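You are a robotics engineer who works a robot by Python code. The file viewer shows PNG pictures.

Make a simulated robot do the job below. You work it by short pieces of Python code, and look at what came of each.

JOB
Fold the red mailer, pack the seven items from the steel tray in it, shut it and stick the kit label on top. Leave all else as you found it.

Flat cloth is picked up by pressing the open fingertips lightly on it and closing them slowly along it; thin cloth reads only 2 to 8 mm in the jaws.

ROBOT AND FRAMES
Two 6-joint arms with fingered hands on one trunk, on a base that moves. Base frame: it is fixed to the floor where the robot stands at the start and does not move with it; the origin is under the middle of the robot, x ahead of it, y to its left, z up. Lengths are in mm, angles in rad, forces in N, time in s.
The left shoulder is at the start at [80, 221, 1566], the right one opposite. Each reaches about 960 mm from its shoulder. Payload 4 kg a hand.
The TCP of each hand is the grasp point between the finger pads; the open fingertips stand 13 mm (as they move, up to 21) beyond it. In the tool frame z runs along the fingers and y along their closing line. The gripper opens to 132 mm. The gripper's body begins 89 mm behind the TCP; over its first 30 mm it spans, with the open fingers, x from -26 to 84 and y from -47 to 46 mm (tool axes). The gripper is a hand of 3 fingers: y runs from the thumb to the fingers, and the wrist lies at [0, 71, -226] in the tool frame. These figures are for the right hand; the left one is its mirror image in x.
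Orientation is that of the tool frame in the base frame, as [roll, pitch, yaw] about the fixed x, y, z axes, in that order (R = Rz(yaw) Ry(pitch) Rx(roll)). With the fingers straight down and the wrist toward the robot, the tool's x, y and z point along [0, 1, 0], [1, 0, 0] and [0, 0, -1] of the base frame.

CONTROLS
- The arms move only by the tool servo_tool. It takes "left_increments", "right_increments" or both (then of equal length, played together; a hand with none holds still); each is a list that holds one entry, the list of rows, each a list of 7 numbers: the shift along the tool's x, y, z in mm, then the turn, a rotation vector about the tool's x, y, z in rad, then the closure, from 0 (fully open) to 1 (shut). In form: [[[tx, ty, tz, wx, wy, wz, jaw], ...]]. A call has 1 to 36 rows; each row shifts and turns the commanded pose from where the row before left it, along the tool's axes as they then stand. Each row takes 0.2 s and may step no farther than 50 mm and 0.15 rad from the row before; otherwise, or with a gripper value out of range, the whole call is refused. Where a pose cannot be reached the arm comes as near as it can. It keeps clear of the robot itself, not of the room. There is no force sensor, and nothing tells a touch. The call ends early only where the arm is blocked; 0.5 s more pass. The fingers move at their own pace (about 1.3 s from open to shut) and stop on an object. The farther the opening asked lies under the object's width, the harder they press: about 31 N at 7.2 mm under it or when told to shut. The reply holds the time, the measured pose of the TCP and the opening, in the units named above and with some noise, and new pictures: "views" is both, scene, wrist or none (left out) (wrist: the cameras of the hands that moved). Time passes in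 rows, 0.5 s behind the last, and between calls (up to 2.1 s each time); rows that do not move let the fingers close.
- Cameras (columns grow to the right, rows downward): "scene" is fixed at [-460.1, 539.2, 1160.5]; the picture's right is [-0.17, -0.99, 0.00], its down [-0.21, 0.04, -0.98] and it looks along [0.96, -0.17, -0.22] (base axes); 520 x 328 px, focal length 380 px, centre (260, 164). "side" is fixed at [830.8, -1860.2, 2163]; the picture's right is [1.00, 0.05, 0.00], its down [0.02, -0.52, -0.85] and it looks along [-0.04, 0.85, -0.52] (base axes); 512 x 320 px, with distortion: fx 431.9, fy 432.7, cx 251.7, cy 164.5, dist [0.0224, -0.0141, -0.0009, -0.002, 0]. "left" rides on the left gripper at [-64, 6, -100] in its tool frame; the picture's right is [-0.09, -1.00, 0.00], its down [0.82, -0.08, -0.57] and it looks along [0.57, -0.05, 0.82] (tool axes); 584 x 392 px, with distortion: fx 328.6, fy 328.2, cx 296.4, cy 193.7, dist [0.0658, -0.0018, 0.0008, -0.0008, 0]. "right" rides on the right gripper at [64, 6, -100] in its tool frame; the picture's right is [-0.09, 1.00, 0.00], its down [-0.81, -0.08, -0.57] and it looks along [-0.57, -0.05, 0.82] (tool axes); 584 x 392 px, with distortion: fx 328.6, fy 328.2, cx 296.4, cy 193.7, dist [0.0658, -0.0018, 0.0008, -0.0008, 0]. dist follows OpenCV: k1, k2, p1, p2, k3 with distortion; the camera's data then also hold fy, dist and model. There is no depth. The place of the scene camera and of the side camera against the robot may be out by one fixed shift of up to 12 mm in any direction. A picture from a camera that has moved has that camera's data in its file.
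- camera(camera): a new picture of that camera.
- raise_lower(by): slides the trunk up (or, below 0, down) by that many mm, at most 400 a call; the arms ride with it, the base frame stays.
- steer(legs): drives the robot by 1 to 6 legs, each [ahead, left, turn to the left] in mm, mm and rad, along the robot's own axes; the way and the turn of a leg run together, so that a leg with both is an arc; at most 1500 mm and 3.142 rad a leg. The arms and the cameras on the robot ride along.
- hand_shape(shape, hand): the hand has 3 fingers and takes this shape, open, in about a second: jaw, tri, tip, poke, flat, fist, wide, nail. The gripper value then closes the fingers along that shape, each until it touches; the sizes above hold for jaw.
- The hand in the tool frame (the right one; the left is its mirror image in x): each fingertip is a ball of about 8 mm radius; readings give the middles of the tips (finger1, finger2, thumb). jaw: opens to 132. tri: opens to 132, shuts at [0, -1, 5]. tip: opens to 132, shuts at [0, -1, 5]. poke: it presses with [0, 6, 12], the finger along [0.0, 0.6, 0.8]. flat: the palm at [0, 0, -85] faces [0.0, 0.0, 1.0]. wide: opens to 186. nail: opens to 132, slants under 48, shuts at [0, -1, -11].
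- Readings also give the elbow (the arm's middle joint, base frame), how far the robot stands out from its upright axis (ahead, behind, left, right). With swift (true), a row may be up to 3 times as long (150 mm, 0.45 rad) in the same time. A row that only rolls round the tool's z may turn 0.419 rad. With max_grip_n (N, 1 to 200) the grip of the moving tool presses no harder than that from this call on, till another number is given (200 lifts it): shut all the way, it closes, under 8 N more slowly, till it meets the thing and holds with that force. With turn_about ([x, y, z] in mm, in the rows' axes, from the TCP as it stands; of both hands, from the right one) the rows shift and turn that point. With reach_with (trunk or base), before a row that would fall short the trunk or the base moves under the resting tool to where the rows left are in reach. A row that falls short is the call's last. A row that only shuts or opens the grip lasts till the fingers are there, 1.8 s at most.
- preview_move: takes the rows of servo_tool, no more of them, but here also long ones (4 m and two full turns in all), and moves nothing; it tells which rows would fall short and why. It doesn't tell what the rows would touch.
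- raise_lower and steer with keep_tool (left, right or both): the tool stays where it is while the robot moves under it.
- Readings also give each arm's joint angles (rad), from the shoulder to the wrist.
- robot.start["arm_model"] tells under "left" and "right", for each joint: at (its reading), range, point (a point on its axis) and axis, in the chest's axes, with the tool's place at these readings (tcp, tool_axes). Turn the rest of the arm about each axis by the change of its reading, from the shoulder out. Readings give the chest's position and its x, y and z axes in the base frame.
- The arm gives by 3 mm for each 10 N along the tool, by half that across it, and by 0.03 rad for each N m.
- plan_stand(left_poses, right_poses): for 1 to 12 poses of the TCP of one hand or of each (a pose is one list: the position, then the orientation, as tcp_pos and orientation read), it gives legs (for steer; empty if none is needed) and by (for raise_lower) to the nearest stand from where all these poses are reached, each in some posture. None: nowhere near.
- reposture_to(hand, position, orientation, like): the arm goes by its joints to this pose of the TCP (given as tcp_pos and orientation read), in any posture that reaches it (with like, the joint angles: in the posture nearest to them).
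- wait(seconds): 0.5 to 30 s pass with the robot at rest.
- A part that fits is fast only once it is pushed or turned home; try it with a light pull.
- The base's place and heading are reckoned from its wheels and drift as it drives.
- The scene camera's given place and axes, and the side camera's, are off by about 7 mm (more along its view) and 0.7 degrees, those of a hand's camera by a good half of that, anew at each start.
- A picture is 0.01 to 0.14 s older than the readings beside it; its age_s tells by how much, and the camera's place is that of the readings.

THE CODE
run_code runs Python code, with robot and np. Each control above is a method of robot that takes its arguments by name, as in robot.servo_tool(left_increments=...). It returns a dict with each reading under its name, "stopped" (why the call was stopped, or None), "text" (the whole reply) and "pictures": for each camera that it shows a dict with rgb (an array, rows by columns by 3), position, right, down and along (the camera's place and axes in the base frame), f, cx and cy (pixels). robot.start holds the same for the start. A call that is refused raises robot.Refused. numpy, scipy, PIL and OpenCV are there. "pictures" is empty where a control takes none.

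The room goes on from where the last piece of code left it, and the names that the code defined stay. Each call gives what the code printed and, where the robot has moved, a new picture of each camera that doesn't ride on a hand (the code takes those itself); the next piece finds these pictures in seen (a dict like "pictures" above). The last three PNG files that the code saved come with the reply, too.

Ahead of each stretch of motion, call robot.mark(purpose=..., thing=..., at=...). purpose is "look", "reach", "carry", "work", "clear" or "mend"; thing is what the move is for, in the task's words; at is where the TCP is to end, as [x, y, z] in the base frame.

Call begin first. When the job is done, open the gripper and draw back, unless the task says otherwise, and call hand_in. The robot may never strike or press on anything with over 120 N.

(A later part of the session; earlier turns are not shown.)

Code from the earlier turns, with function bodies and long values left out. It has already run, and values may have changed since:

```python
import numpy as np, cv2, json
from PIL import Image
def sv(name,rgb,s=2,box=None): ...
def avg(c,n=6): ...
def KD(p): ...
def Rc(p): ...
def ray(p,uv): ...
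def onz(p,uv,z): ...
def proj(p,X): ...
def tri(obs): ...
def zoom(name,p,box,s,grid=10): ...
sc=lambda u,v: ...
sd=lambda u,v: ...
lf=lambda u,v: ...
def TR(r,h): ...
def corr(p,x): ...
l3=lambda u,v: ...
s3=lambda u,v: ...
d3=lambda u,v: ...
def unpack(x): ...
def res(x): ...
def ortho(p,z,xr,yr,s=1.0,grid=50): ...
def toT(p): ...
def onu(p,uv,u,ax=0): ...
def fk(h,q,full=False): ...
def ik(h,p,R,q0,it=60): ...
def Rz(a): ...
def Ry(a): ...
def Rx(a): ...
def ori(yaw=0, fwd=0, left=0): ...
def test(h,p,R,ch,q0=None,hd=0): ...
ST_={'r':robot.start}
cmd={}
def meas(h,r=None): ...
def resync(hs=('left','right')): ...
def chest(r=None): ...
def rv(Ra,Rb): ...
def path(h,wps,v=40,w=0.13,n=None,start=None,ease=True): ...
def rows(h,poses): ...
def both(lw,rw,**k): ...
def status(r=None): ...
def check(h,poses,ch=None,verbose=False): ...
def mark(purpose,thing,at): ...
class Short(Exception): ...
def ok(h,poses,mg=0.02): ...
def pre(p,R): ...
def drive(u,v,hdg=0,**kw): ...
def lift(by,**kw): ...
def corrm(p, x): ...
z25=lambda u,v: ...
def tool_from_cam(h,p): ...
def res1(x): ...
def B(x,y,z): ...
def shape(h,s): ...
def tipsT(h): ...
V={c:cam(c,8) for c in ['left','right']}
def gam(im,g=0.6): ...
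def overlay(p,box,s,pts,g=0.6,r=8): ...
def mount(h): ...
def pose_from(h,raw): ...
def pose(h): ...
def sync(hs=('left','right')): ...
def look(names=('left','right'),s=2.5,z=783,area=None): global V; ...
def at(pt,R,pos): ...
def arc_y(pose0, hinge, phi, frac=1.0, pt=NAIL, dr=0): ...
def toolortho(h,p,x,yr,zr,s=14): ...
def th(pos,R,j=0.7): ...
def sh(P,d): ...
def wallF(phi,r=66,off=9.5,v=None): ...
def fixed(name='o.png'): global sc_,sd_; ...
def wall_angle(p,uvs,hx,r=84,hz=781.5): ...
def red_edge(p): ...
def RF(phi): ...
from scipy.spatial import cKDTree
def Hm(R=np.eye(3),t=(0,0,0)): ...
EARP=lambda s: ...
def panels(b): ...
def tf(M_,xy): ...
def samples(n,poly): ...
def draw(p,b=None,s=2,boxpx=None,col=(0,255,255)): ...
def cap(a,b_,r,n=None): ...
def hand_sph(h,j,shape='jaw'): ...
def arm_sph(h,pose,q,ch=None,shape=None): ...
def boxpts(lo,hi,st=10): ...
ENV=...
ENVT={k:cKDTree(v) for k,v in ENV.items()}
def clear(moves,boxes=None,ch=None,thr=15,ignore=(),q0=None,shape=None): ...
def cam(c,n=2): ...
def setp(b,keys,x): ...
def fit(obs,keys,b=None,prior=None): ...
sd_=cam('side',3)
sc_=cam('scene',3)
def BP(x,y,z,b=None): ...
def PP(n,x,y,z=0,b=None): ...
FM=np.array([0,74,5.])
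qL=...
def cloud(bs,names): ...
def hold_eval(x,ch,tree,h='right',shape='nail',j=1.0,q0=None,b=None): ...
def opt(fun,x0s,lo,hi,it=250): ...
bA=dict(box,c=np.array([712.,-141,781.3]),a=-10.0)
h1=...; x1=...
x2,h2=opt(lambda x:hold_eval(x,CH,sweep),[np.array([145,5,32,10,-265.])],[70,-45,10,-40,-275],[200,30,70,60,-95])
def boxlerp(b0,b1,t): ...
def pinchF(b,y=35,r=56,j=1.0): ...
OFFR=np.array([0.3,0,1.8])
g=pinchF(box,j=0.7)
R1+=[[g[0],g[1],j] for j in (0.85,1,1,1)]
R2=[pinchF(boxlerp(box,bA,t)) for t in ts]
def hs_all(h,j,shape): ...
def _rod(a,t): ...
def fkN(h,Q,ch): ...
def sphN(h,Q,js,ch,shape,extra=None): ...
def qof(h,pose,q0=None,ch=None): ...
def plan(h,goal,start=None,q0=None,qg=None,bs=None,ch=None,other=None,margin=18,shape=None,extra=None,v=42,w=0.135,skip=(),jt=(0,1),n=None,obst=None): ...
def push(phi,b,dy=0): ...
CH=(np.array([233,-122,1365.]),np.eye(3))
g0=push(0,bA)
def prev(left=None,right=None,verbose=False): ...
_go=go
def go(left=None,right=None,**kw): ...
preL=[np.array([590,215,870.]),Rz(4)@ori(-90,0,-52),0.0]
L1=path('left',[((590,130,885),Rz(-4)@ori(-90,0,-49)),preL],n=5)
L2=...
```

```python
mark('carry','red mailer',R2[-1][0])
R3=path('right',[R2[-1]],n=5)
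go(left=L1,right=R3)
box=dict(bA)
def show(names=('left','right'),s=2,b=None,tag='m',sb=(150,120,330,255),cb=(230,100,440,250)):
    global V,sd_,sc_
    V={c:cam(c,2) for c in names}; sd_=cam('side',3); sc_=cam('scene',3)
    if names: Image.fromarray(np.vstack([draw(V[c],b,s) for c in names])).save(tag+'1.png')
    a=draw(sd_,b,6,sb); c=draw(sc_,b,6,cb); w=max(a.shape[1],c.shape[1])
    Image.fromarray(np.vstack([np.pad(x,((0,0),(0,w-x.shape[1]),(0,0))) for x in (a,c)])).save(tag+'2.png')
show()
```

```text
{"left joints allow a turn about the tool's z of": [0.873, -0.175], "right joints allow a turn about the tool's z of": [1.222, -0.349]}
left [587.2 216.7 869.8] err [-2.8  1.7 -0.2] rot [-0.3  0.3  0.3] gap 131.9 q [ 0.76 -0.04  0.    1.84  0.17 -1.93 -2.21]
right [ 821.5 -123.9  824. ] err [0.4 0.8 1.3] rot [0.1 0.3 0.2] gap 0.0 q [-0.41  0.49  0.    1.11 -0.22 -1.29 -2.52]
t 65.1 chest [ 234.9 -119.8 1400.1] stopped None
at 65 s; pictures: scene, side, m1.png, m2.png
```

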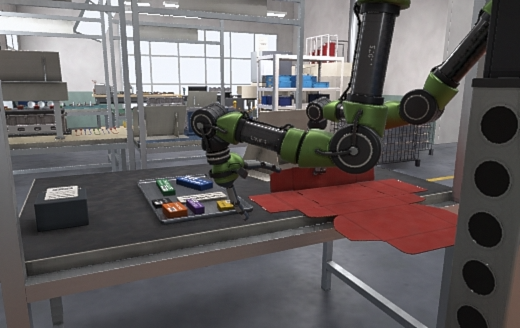

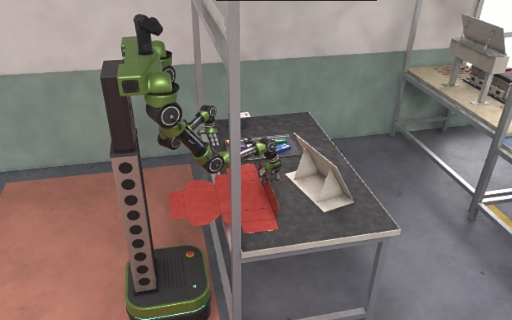

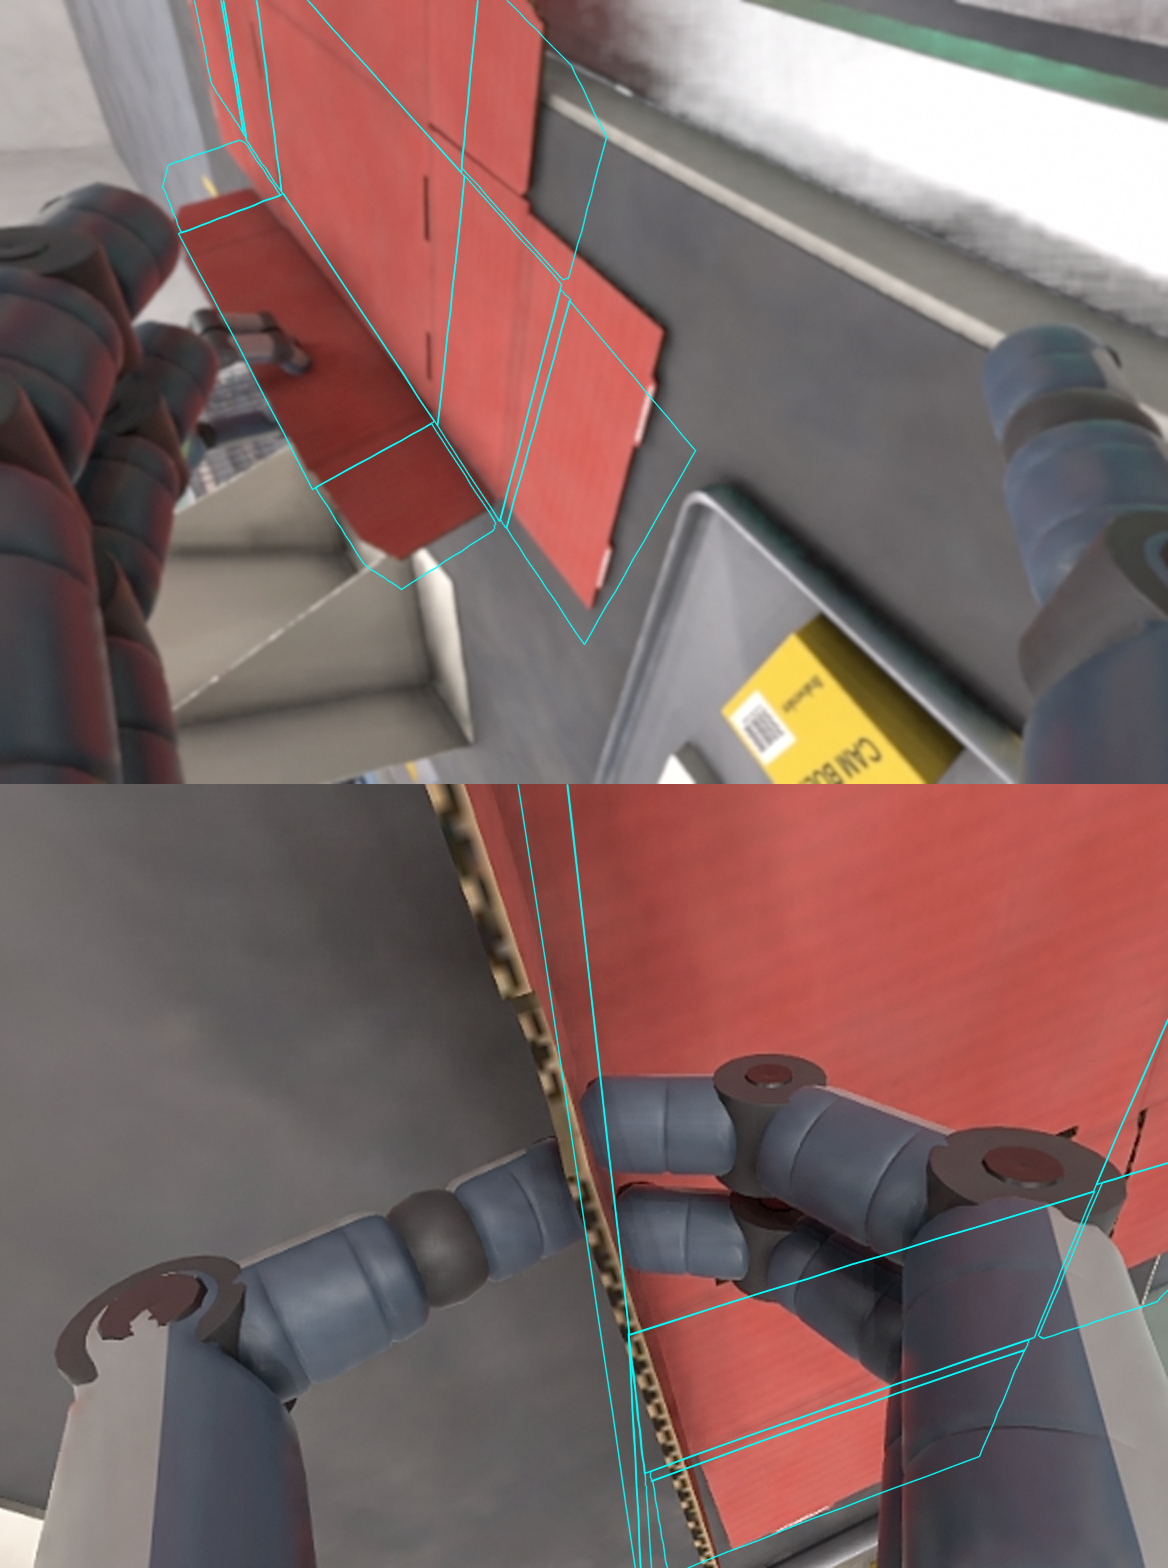

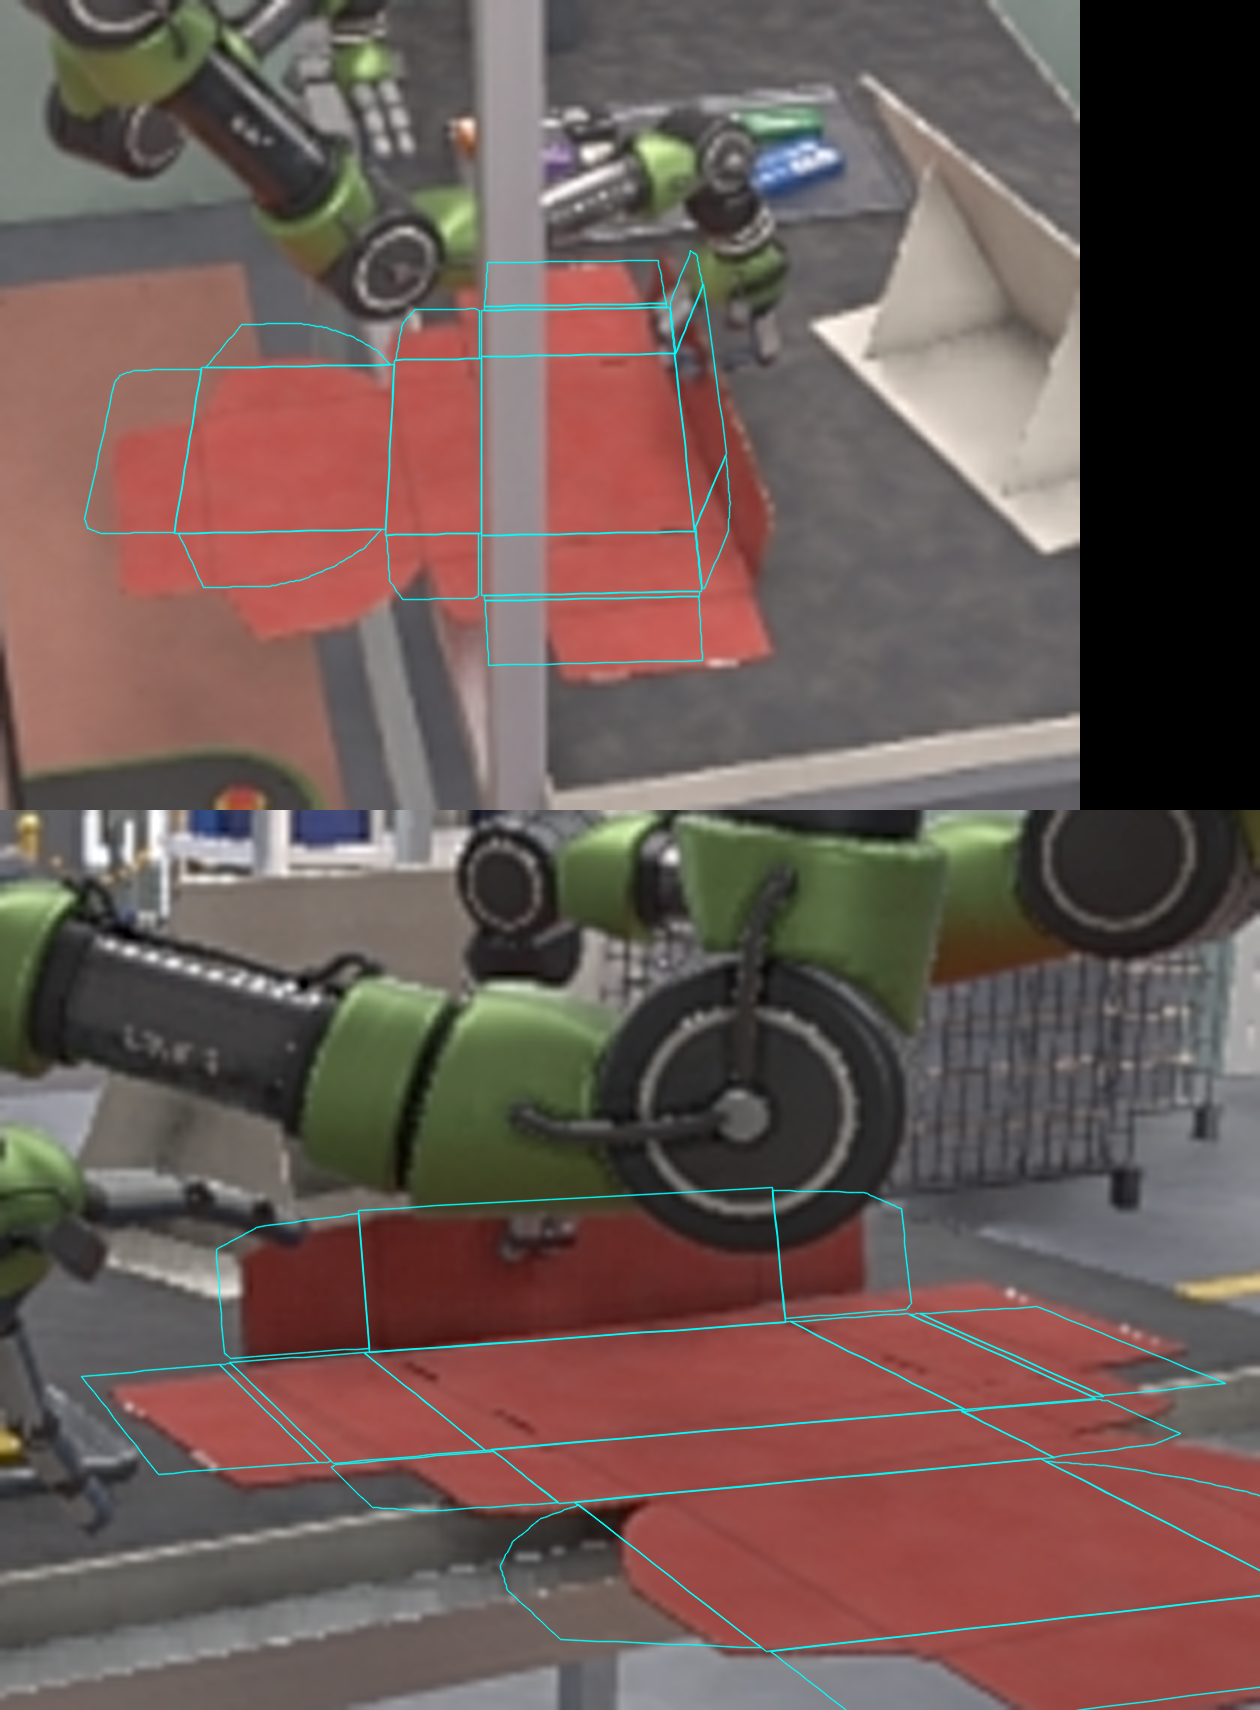

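```python
Vl=V['left']; Vr=V['right']
SD6=np.array([6,150,120]); SC6=np.array([6,230,100])
box=fit([(Vl,2,'IL',(82,86.5),(665,329)),(Vl,2,'IL',(82,-86.5),(593,607)),(Vl,2,'base',(-67,132.8),(426,176)),(Vl,2,'base',(-31,132.8),(427,240)),(Vl,2,'base',(31,132.8),(429,333)),(Vl,2,'base',(67,132.8),(429,378)),
 (Vr,2,'F',[(84,-100),(84,100)],[(447,6),(640,1368-784),(706,1560-784)]),(sd_,SD6,'IR',(82,86.5),(773,652)),(sd_,SD6,'IR',(82,-86.5),(562,681))],['u','v','a','F'])
print([onz(Vl,np.array(uv)/2-.5,795).round() for uv in [(684,505),(596,778),(705,487),(1020,745)]])
print([onz(Vl,np.array(uv)/2-.5,780).round() for uv in [(560,98),(1000,335)]])
```

```text
{'u': 722.7, 'v': -160.0, 'a': -1.7, 'F': 79.6} rms px 0.45
[array([691., 191., 795.]), array([908., 191., 795.]), array([676., 197., 795.]), array([669., 294., 795.])]
[array([592.,  78., 780.]), array([592., 243., 780.])]
at 65 s; pictures: none, as the robot has not moved
```

```python
P0=list(cmd['right']); piv=P0[0]+P0[1]@[0,0,-11]
def turn_about(P,piv,a,d=(0,0,0)): return [piv+Rz(a)@(P[0]-piv)+np.array(d,float),Rz(a)@P[1],P[2]]
mark('carry','red mailer',P0[0])
go(right=[P0]+[turn_about(P0,piv,-13*t,np.array([1.5,0,0])*t) for t in (.15,.45,.8,1)],max_grip_n=200)
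print(ST_['r']['right_fingertips'])
show(('left','right'),s=1.5,b=bA)
```

```text
{"right joints allow a turn about the tool's z of": [1.047, -0.524]}
left [587.2 216.7 869.7] err [-2.8  1.7 -0.3] rot [-0.2  0.3  0.3] gap 131.9 q [ 0.76 -0.04  0.    1.84  0.17 -1.93 -2.21]
right [ 820.9 -124.2  825. ] err [-1.9 -0.2  2.3] rot [-0.1  0.2  0.6] gap 0.0 q [-0.41  0.5   0.    1.1  -0.29 -1.34 -2.3 ]
t 66.6 chest [ 234.9 -119.5 1400.1] stopped None
[[11.5, 5.5, -12.6], [-12.0, 8.8, -10.6], [-0.5, -6.7, -14.0]]
at 67 s; pictures: scene, side, m1.png, m2.png
```

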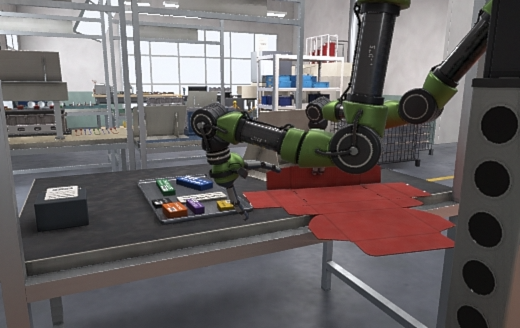

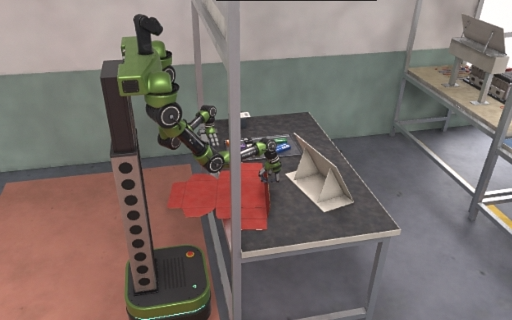

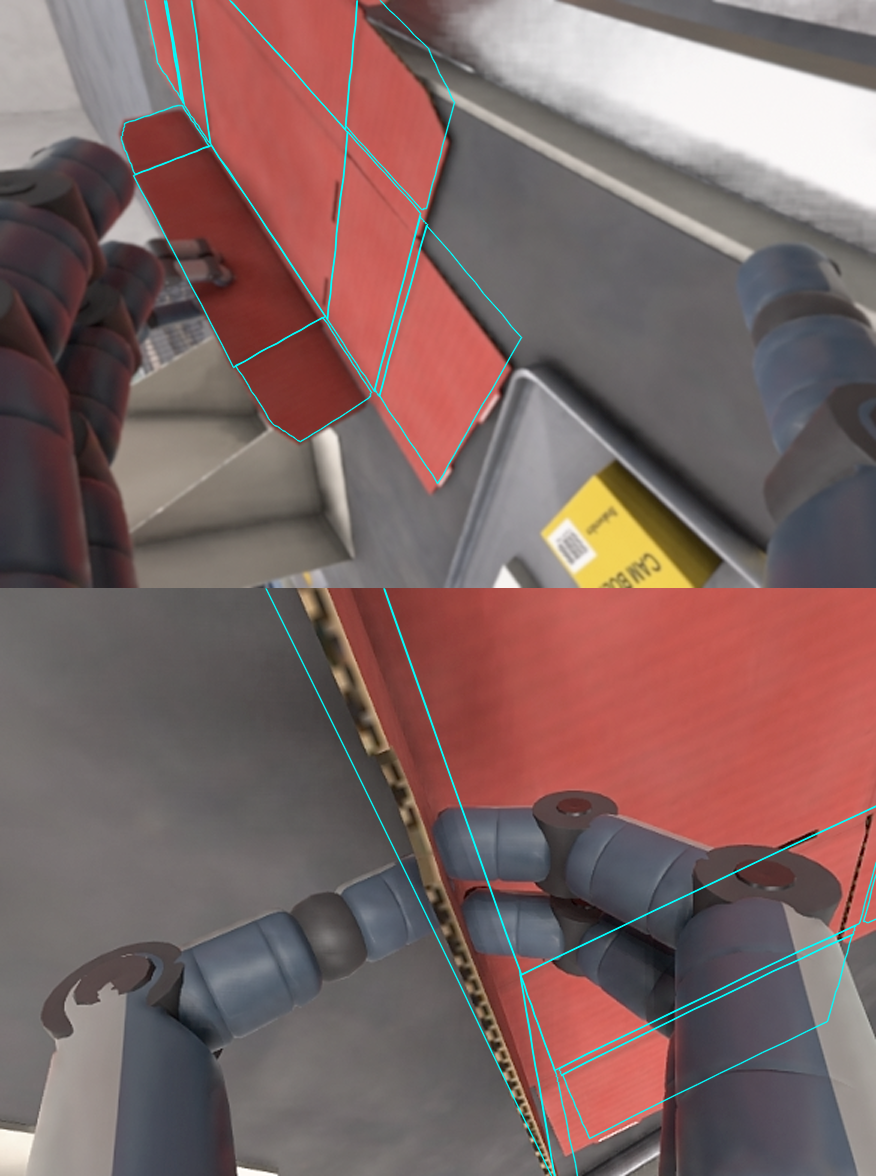

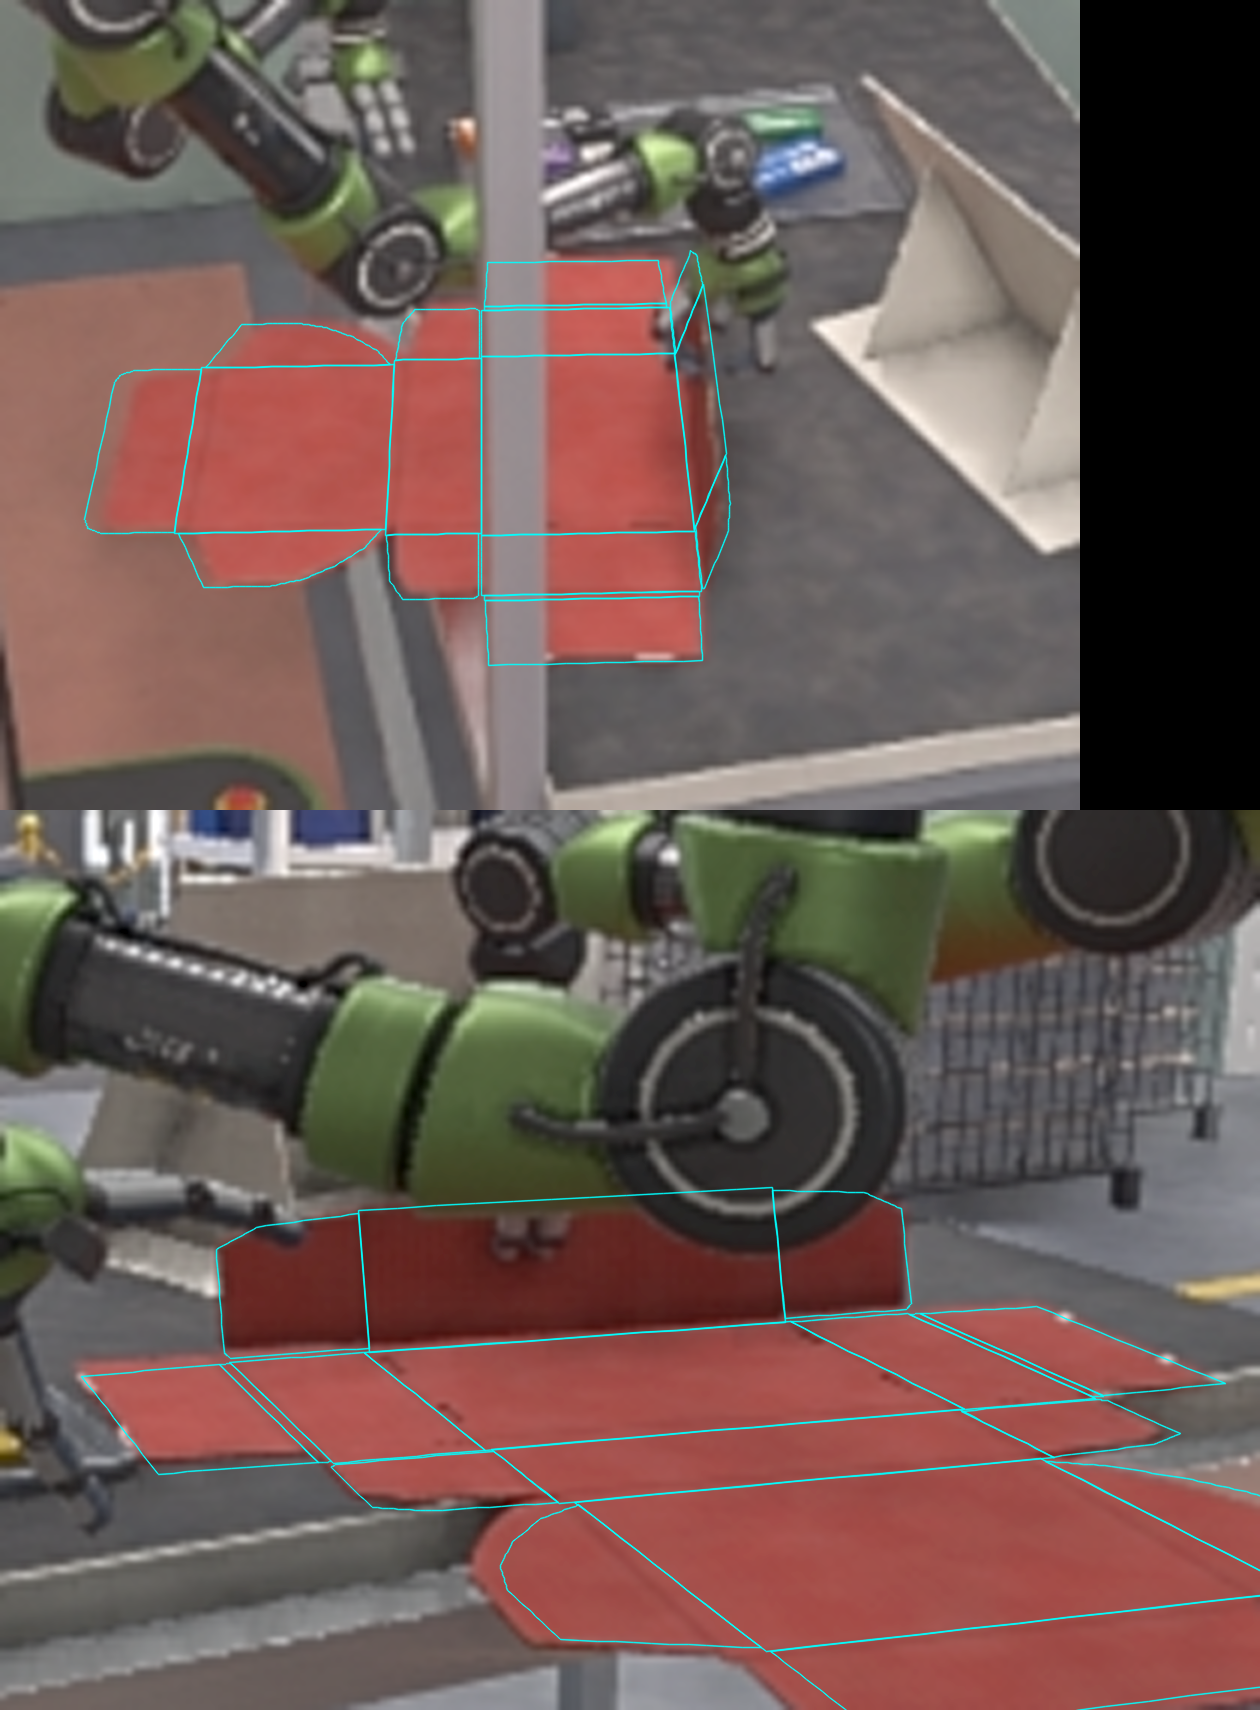

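```python
Vl=V['left']; Vr=V['right']
box=fit([(Vl,1.5,'IL',(82,86.5),(511,370)),(Vl,1.5,'IL',(82,-86.5),(430,493)),(Vl,1.5,'base',(-67,132.8),(337,182)),(Vl,1.5,'base',(-31,132.8),(333,221)),(Vl,1.5,'base',(31,132.8),(327,277)),
 (Vr,1.5,'F',[(84,-100),(84,100)],[(312,6),(470,985-588),(545,1170-588)]),(Vr,1.5,'IL',(82,-86.5),(565,1155-588))],['u','v','a','F'],b=bA)
print([onz(Vl,np.array(uv)/1.5-.5,795).round() for uv in [(513,379),(447,584),(529,366),(765,559)]])
bA=dict(box,F=72.4)
CH=(np.array([233,-121,1365.]),np.eye(3))
sweep1=cKDTree(np.vstack([cloud([dict(bA,K=a) for a in range(0,104,3)],['K','KR','L','DR','T']),cloud([bA],['F','FR']),ENV['post'],ENV['stand']]))
sweep=cKDTree(np.vstack([cloud([dict(bA,K=a) for a in range(0,144,3)],['K','KR','L','DR','T']),cloud([bA],['F','FR']),ENV['post'],ENV['stand']]))
x1,h1=opt(lambda x:hold_eval(x,CH,sweep1),[x1],[70,-45,10,-40,-106],[200,30,70,60,-95]); print(x1.round(),np.round(h1[:4],2),h1[4])
x2,h2=opt(lambda x:hold_eval(x,CH,sweep),[x2],[70,-45,10,-40,-270],[200,30,70,60,-95]); print(x2.round(),np.round(h2[:4],2),h2[4])
def push(phi,b,dy=0):
    r=np.interp(phi,[0,25,60],[136,120,66]); roll=np.interp(phi,[0,60,100,140],[0,50,70,85]); y=np.interp(phi,[0,60],[68,50])+dy
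    R=Rz(b['a'])@Ry(roll)@Rz(np.interp(phi,[0,100],[24,8]))@ori(-90,0,-(90+np.interp(phi,[0,60,100,140],[18,28,36,42])))
    M_=panels(dict(b,K=phi))['K'][0]; p=PP('K',r,-y,-10.3,dict(b,K=phi))-M_[:3,2]*12*abs(R[:,0]@M_[:3,2]); return [at(FM,R,p),R,0.0]
phis=list(range(0,103,6))
clear({'left':[push(a,bA) for a in phis],'right':[[h1[5],h1[6],1.0]]},[dict(bA,K=a) for a in phis],CH,q0={'left':qL},thr=16)
```

```text
{'u': 722.1, 'v': -141.7, 'a': -11.9, 'F': 81.5} rms px 0.75
[array([691., 191., 795.]), array([908., 191., 795.]), array([677., 197., 795.]), array([669., 294., 795.])]
[ 161.   -0.   51.    1. -106.] [15.63 15.63  6.25  0.14] [ 0.15 -0.1   0.    1.67  0.7  -1.02 -2.86]
[ 149.    6.   17.   40. -261.] [29.33 33.04 11.73  0.26] [ 0.25 -0.11  0.    1.83  0.05 -1.04 -2.74]
l.f2tip-K 1@8 | l.f2tip-L 1@0 | l.f1tip-L 2@1 | r.f1tip-base 2@17 | l.f1tip-K 5@10 | l.f1-L 6@0 | r.thtip-base 6@17 | l.f2-L 7@0 | l.neck-bar 7@10 | r.th-base 7@0 | l.palm-bar 8@10 | r.th-table 8@17 | r.cam-SR 8@17 | l.wrist-bar 9@10 | l.fore-T 9@3 | r.cam-sR 9@0 | r.cam-table 9@17 | l.f2-K 10@8 | l.elbow-body 10@5 | r.f1-base 12@17 | r.f1-table 13@17 | r.cam-IR 13@17 | l.f1-K 15@10 | r.th-F 15@0
{'left': ('miss 0.0 margin 0.16', [0.14, -0.28, 0.0, 1.45, 1.28, -1.84, -0.79]), 'right': ('miss 0.0 margin 0.14', [0.15, -0.1, 0.0, 1.67, 0.7, -1.02, -2.86])}
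at 67 s; pictures: none, as the robot has not moved
```

```python
box=dict(bA)
def push(phi,b,dy=0):
    r=np.interp(phi,[0,25,60,90],[136,120,82,66]); roll=np.interp(phi,[0,60,100,140],[0,50,70,85]); y=np.interp(phi,[0,60],[72,56])+dy
    R=Rz(b['a'])@Ry(roll)@Rz(np.interp(phi,[0,60,100],[22,16,8]))@ori(-90,0,-(90+np.interp(phi,[0,60,100,140],[17,26,34,42])))
    M_=panels(dict(b,K=phi))['K'][0]; p=PP('K',r,-y,-10.3,dict(b,K=phi))-M_[:3,2]*12*abs(R[:,0]@M_[:3,2]); return [at(FM,R,p),R,0.0]
P0=list(cmd['right']); H1=[h1[5]-OFFR,h1[6],1.0]
Rr=[[P0[0],P0[1],0.8],[P0[0],P0[1],0.62]]
Rr+=path('right',[(P0[0]+[14,-12,52],None,0.62),(H1[0]+[30,20,105],ori(160,0,28),0.9),(H1[0]+[0,0,47],H1[1],1.0)],start=Rr[-1])
L2=path('left',[((520,238,830),Rz(9)@ori(-90,0,-64)),((497,200,760),Rz(13)@ori(-90,0,-78)),((490,160,727),Rz(15)@ori(-90,0,-90))],n=len(Rr))
clear({'left':L2,'right':Rr},thr=12)
mark('reach','red mailer base',H1[0])
go(left=L2,right=Rr)
c0=chest()[0].copy(); keep={h:list(cmd[h]) for h in cmd}
r=robot.raise_lower(by=-35.0); ST_['r']=r
for h in cmd: cmd[h][0]=keep[h][0]+[0,0,-35]
status()
g0=push(0,bA); g0[0]=g0[0]-[0,0,7]
L3=path('left',[((492,40,672),Rz(14)@ori(-90,0,-102)),g0])
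L4=[push(a,bA) for a in (0,4,11,19,27,35,43,51,59,67,75,83,91,98,102)]
clear({'left':L3+L4,'right':[H1]},[bA]*len(L3)+[dict(bA,K=a) for a in (0,4,11,19,27,35,43,51,59,67,75,83,91,98,102)],thr=14)
prev(L3+L4+[push(a,bA) for a in (110,120,130,140)],verbose=True)
print(ST_['r']['right_fingertips'],tipsT('right'))
show(('right',),s=2)
```

```text
r.thtip-F 3@0
{'left': ('miss 0.0 margin 0.08', [1.16, 0.02, 0.0, 0.94, 0.5, -1.69, -2.6]), 'right': ('miss 0.0 margin 0.16', [0.15, -0.1, 0.0, 1.7, 0.69, -1.04, -2.84])}
{"left joints allow a turn about the tool's z of": [0.349, -0.873], "right joints allow a turn about the tool's z of": [1.745, 0.0]}
left [490.  158.1 727.1] err [ 0.  -1.9  0.1] rot [0.1 0.3 0.2] gap 131.9 q [ 1.17  0.01  0.    0.95  0.5  -1.69 -2.6 ]
right [ 711.1 -230.   838.8] err [-1.8  1.3  3.3] rot [ 0.3 -0.1  0.4] gap 0.0 q [ 0.14 -0.11  0.    1.72  0.7  -1.04 -2.84]
t 69.5 chest [ 231.9 -119.8 1400. ] stopped None
left [489.6 158.9 693.5] err [-0.4 -1.1  1.5] rot [0.1 0.3 0.3] gap 131.9 q [ 1.17  0.01  0.    0.95  0.5  -1.69 -2.6 ]
right [ 712.3 -230.7  802.9] err [-0.6  0.6  2.4] rot [ 0.3 -0.1  0.2] gap 0.0 q [ 0.14 -0.11  0.    1.71  0.7  -1.04 -2.84]
t 71.1 chest [ 231.8 -118.8 1366.8] stopped None
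r.f1tip-base 0@0 | l.f1tip-L 1@7 | l.f2tip-K 1@18 | l.f2tip-L 1@9 | r.thtip-base 4@0 | r.th-base 5@0 | l.f1-L 6@7 | l.f2-L 6@7 | r.th-table 6@21 | r.cam-SR 6@0 | r.cam-table 7@21 | l.f1tip-K 8@16 | r.cam-sR 8@21 | l.f2-K 10@14 | l.elbow-body 10@12 | r.f1-base 10@21 | r.f1-table 11@21 | r.cam-IR 11@0 | l.f2-bar 12@6 | l.fore-T 12@10
{'left': ('miss 0.0 margin 0.11', [0.17, -0.26, 0.0, 1.44, 1.24, -1.89, -0.8]), 'right': ('miss 0.0 margin 0.13', [0.15, -0.09, 0.0, 1.65, 0.71, -1.01, -2.88])}
every row is in reach
[[11.9, 3.1, -12.5], [-12.1, 3.0, -11.7], [0.3, -1.2, -14.8]] [[ 705.6  -246.9   802.79]
 [ 713.46 -232.    819.91]
 [ 713.44 -242.63  811.66]]
at 78 s; pictures: scene, side, m1.png, m2.png
```

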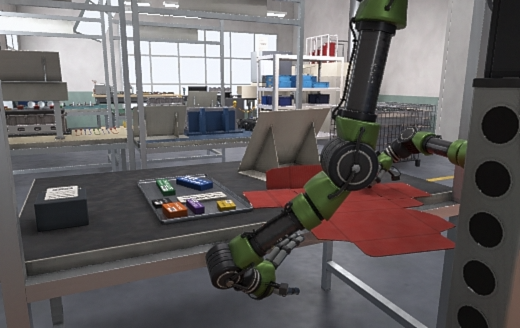

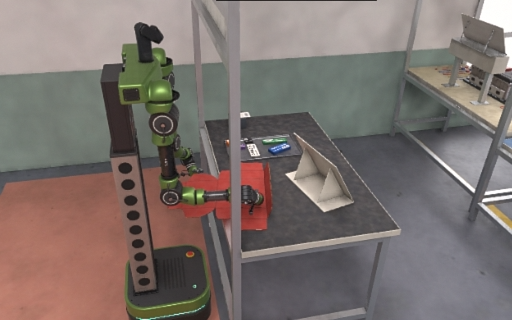

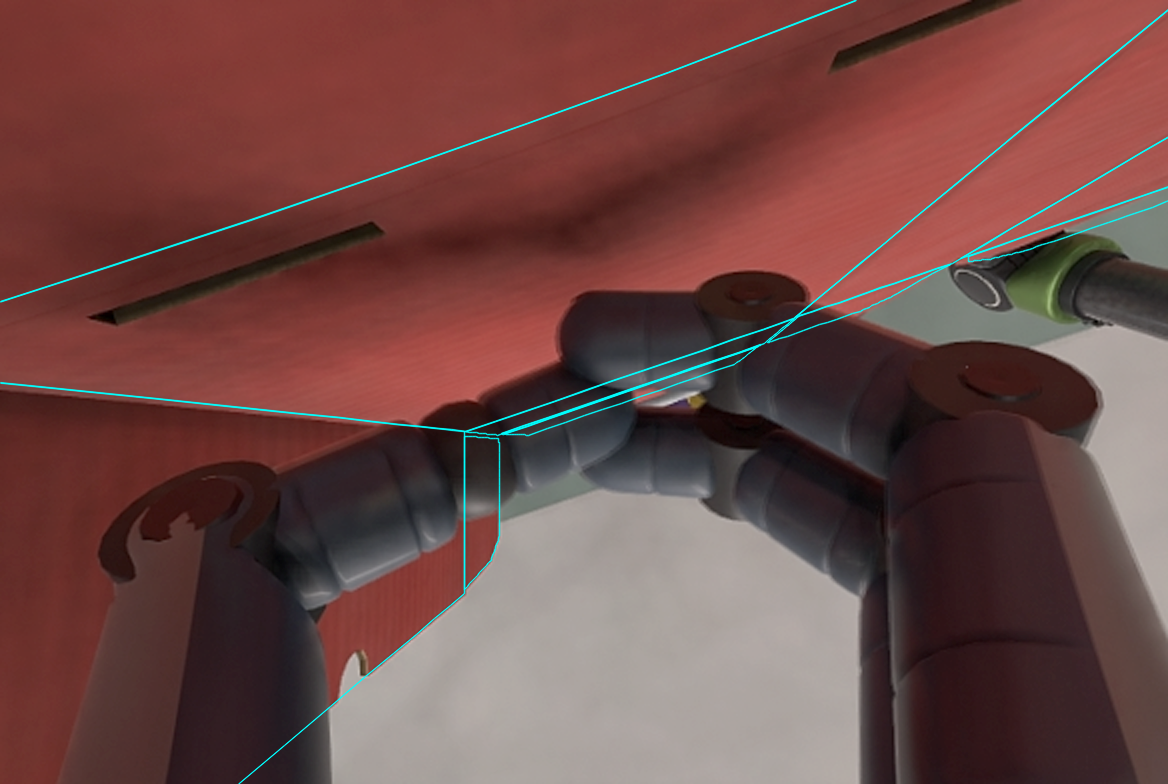

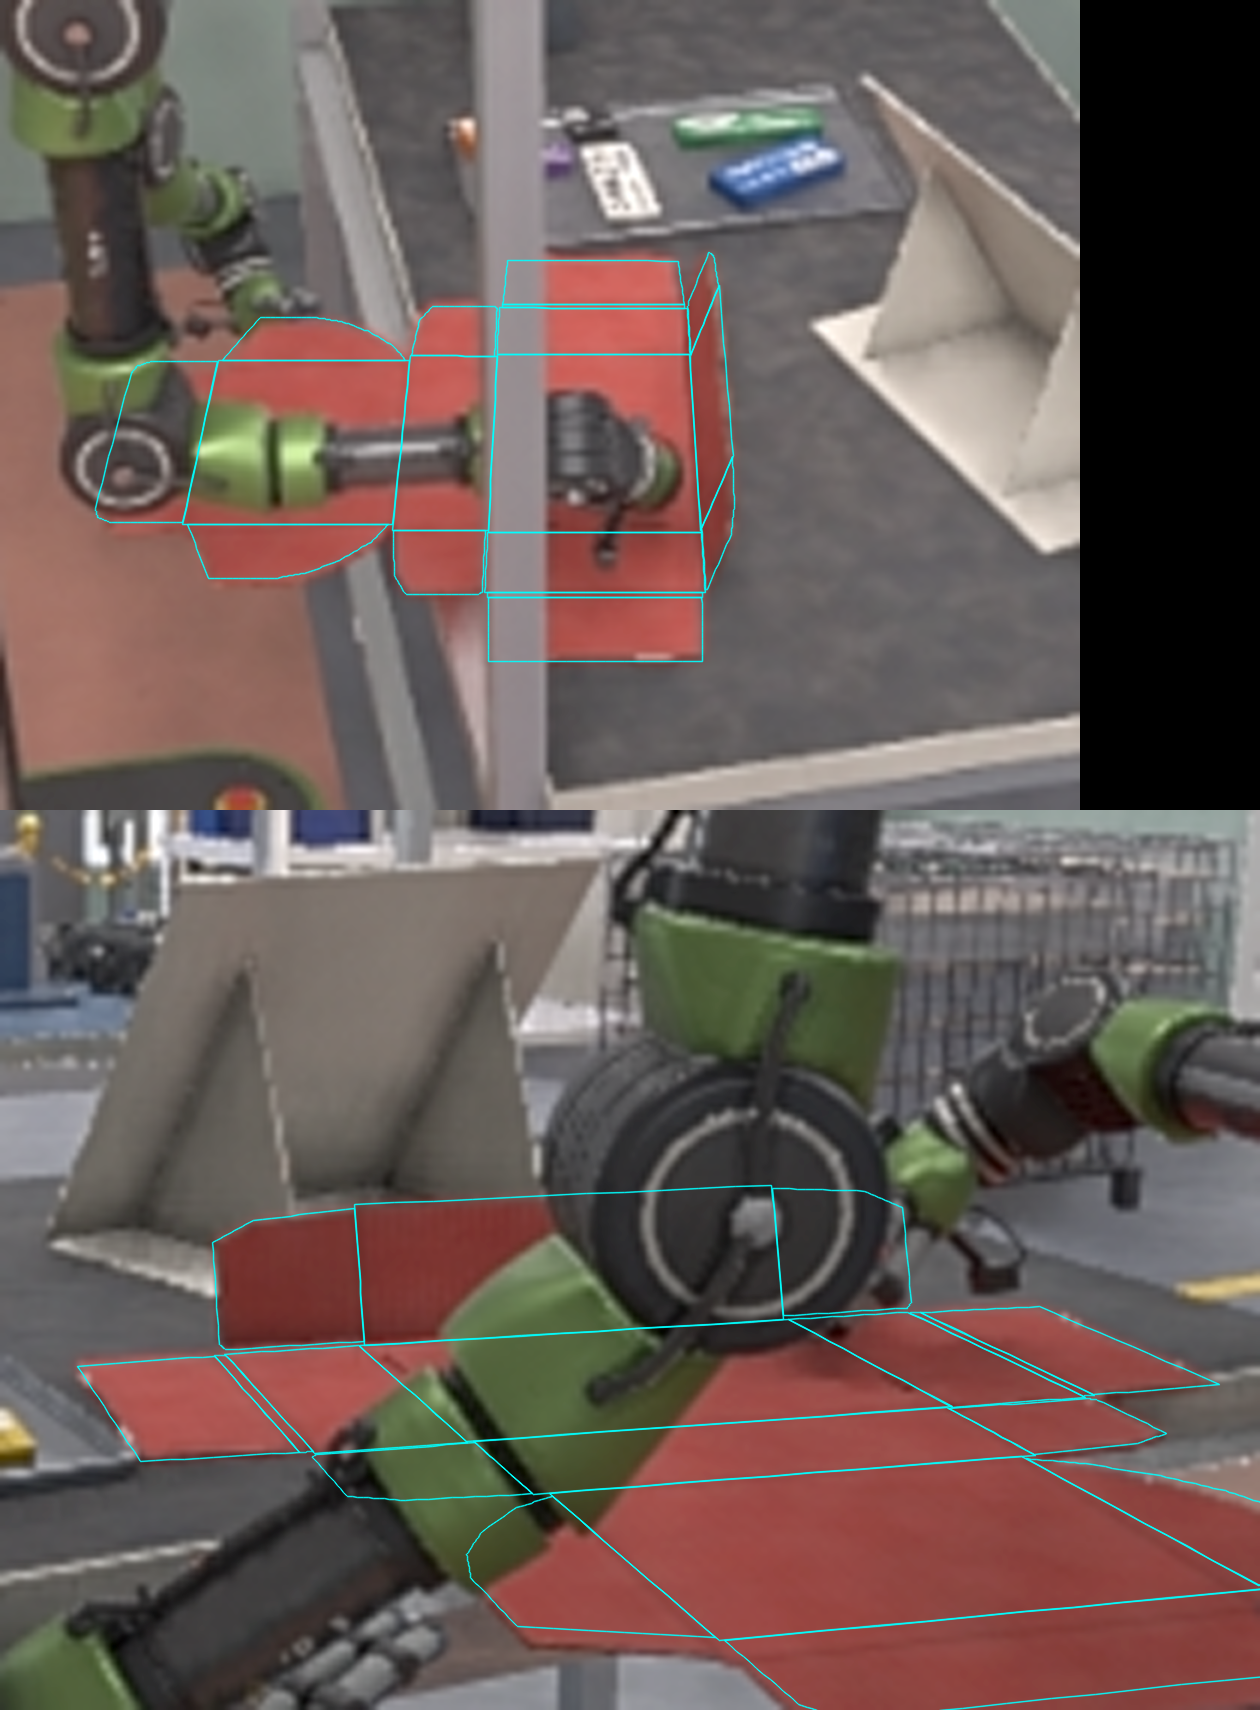

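```python
Hp=[cmd['right'][0]+[0,0,-16.5],cmd['right'][1],1.0]
g0=push(0,bA); g0[0]=g0[0]-[0,0,11]
L3=path('left',[((492,60,668),Rz(14)@ori(-90,0,-101)),g0])
mark('reach','red mailer back wall',g0[0])
go(left=L3,right=path('right',[Hp],v=6)); print(tipsT('right')[0],tipsT('left')[:2])
mark('work','red mailer back wall',L4[-1][0])
go(left=L4[:6]); print(tipsT('right')[0])
show(('right',),s=1.5,b=dict(bA,K=35))
```

```text
{"left joints allow a turn about the tool's z of": [0.349, -0.524], "right joints allow a turn about the tool's z of": [1.745, 0.0]}
left [517.3 -41.8 686.5] err [ 0.6 -1.  -1.3] rot [-0.1 -0.   0.4] gap 131.9 q [ 0.51 -0.05  0.    0.66  1.08 -1.42 -2.56]
right [ 713.1 -230.4  791.8] err [0.2 0.9 7.8] rot [ 0.1 -0.3  0.1] gap 0.0 q [ 0.14 -0.1   0.    1.67  0.71 -1.01 -2.87]
t 82.3 chest [ 233.  -120.7 1366.4] stopped None
[ 706.   -247.61  791.89] [[501.92 -27.02 758.7 ]
 [526.   -22.48 758.67]]
{"left joints allow a turn about the tool's z of": [0.524, -0.524]}
left [518.4 -60.  770.1] err [-0.8 -2.4  0.7] rot [-0.1 -0.   0.3] gap 132.1 q [ 0.4  -0.31  0.    1.34  0.96 -1.72 -1.73]
right [ 713.6 -229.5  792. ] err [0.7 1.8 8. ] rot [ 0.1 -0.4  0.2] gap 0.0 q [ 0.14 -0.1   0.    1.67  0.71 -1.01 -2.87]
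t 84.9 chest [ 232.8 -120.6 1366.4] stopped None
[ 706.5  -246.71  792.08]
at 90 s; pictures: scene, side, m1.png, m2.png
```

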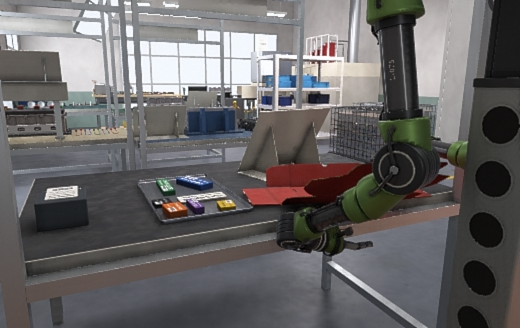

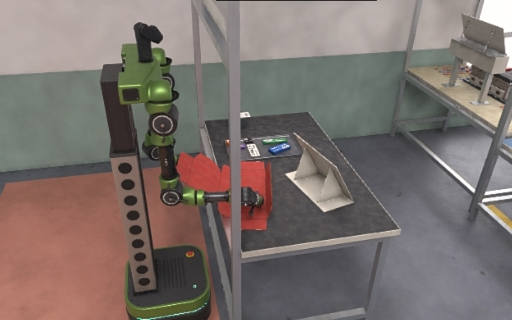

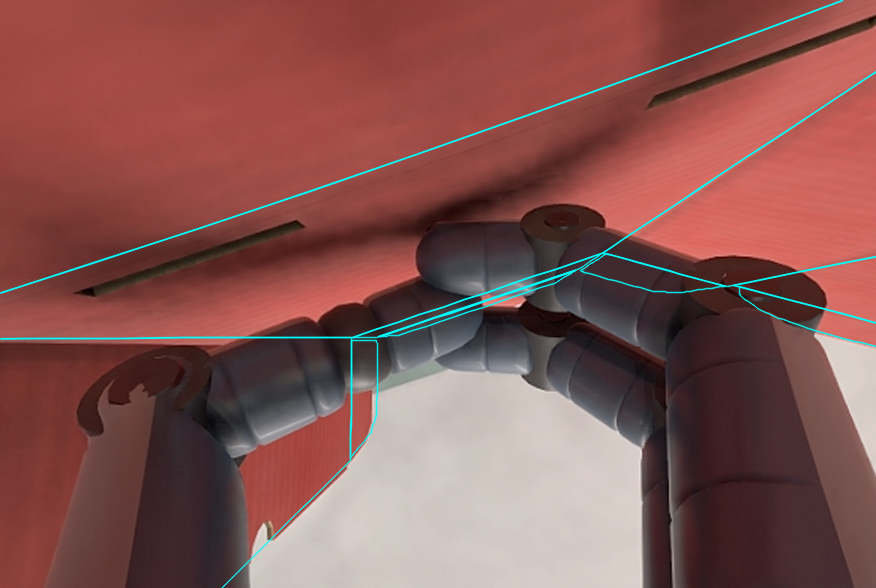

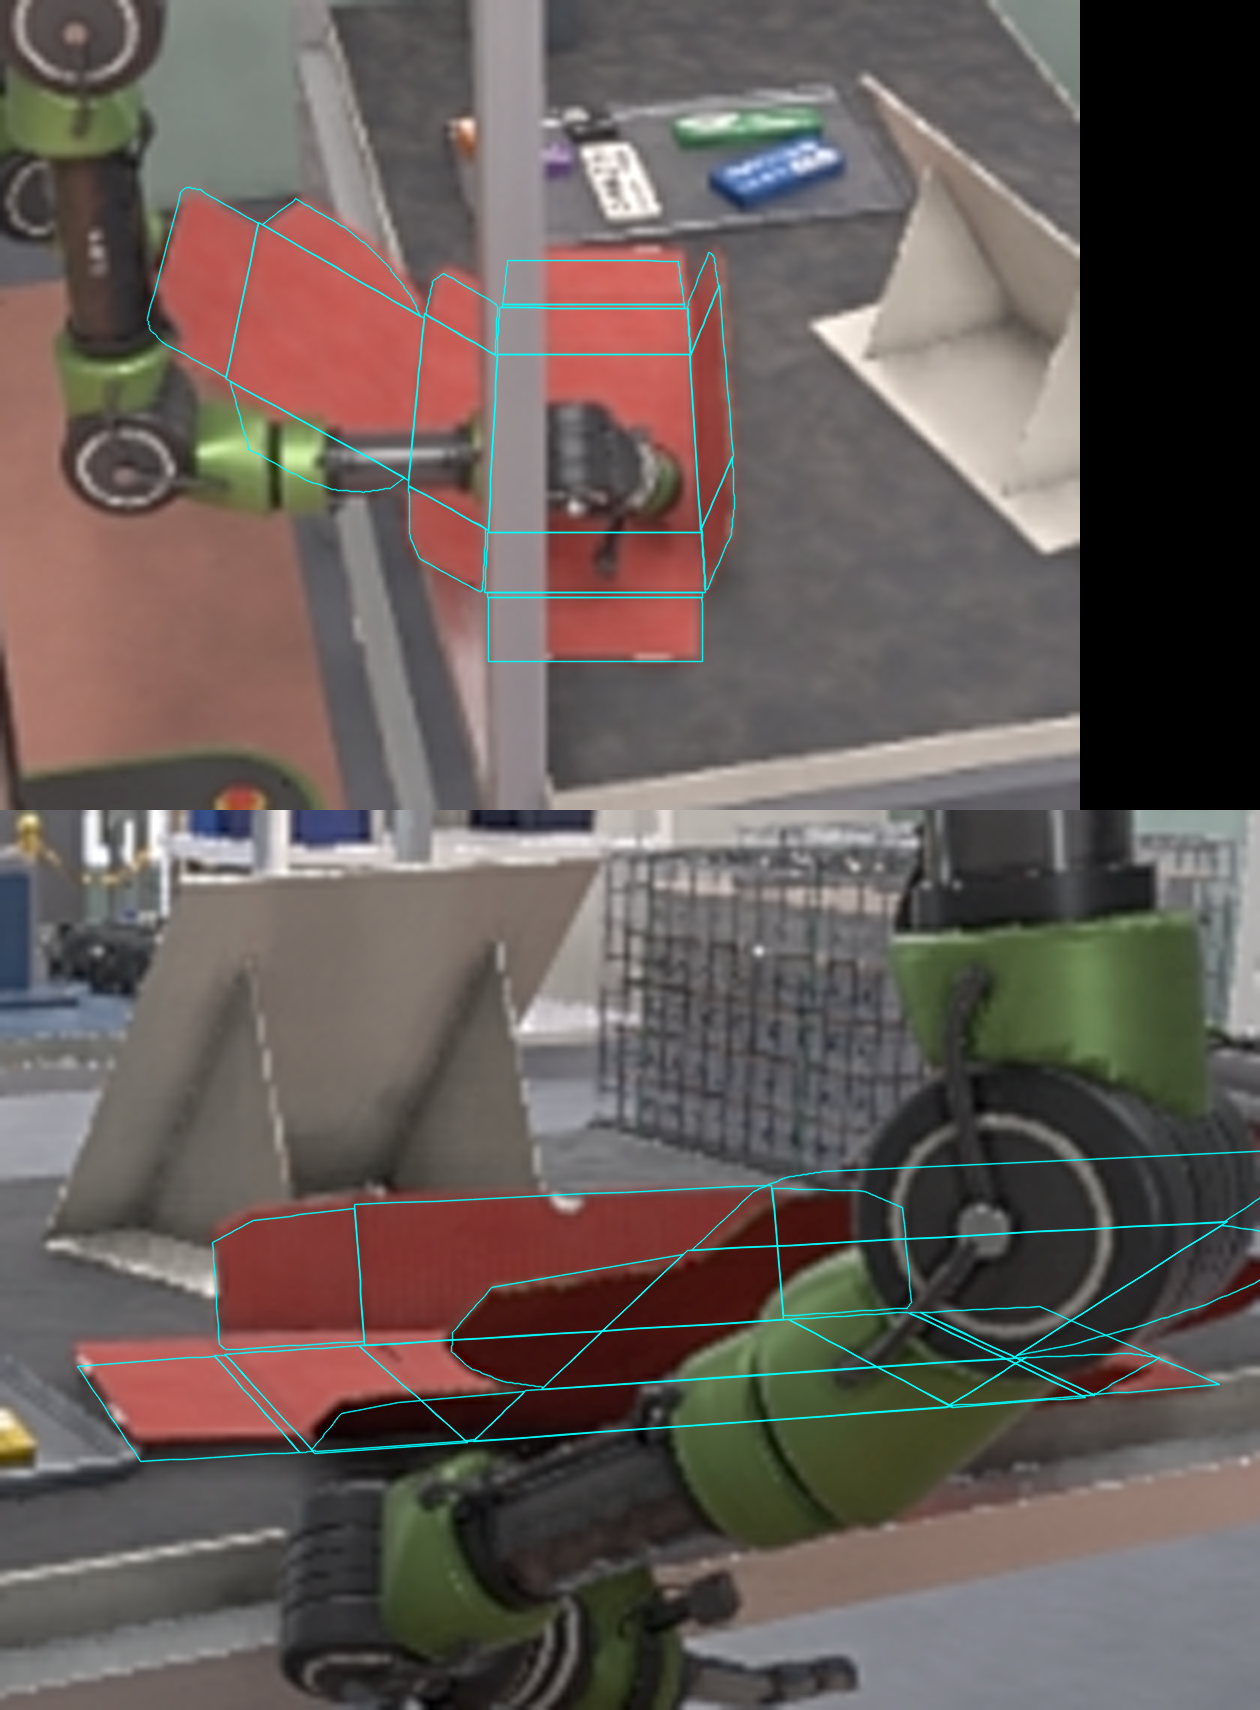

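```python
go(left=L4[6:]); print(tipsT('right')[0],tipsT('left')[:2])
show(('right',),s=1.5,b=dict(bA,K=102),cb=(230,70,440,240))
```

```text
{"left joints allow a turn about the tool's z of": [2.094, -0.349]}
left [574.9 -92.1 824.1] err [-1.2 -0.3  0.8] rot [-0.3 -0.1  0.4] gap 132.0 q [ 0.18 -0.27  0.    1.46  1.24 -1.89 -0.81]
right [ 714.8 -230.3  792.4] err [1.9 0.9 8.4] rot [ 0.1 -0.5  0.2] gap 0.0 q [ 0.14 -0.1   0.    1.67  0.71 -1.01 -2.87]
t 95.0 chest [ 232.9 -121.1 1366.4] stopped None
[ 709.12 -248.16  792.2 ] [[634.84 -68.91 860.78]
 [643.7  -66.12 839.58]]
at 100 s; pictures: scene, side, m1.png, m2.png
```

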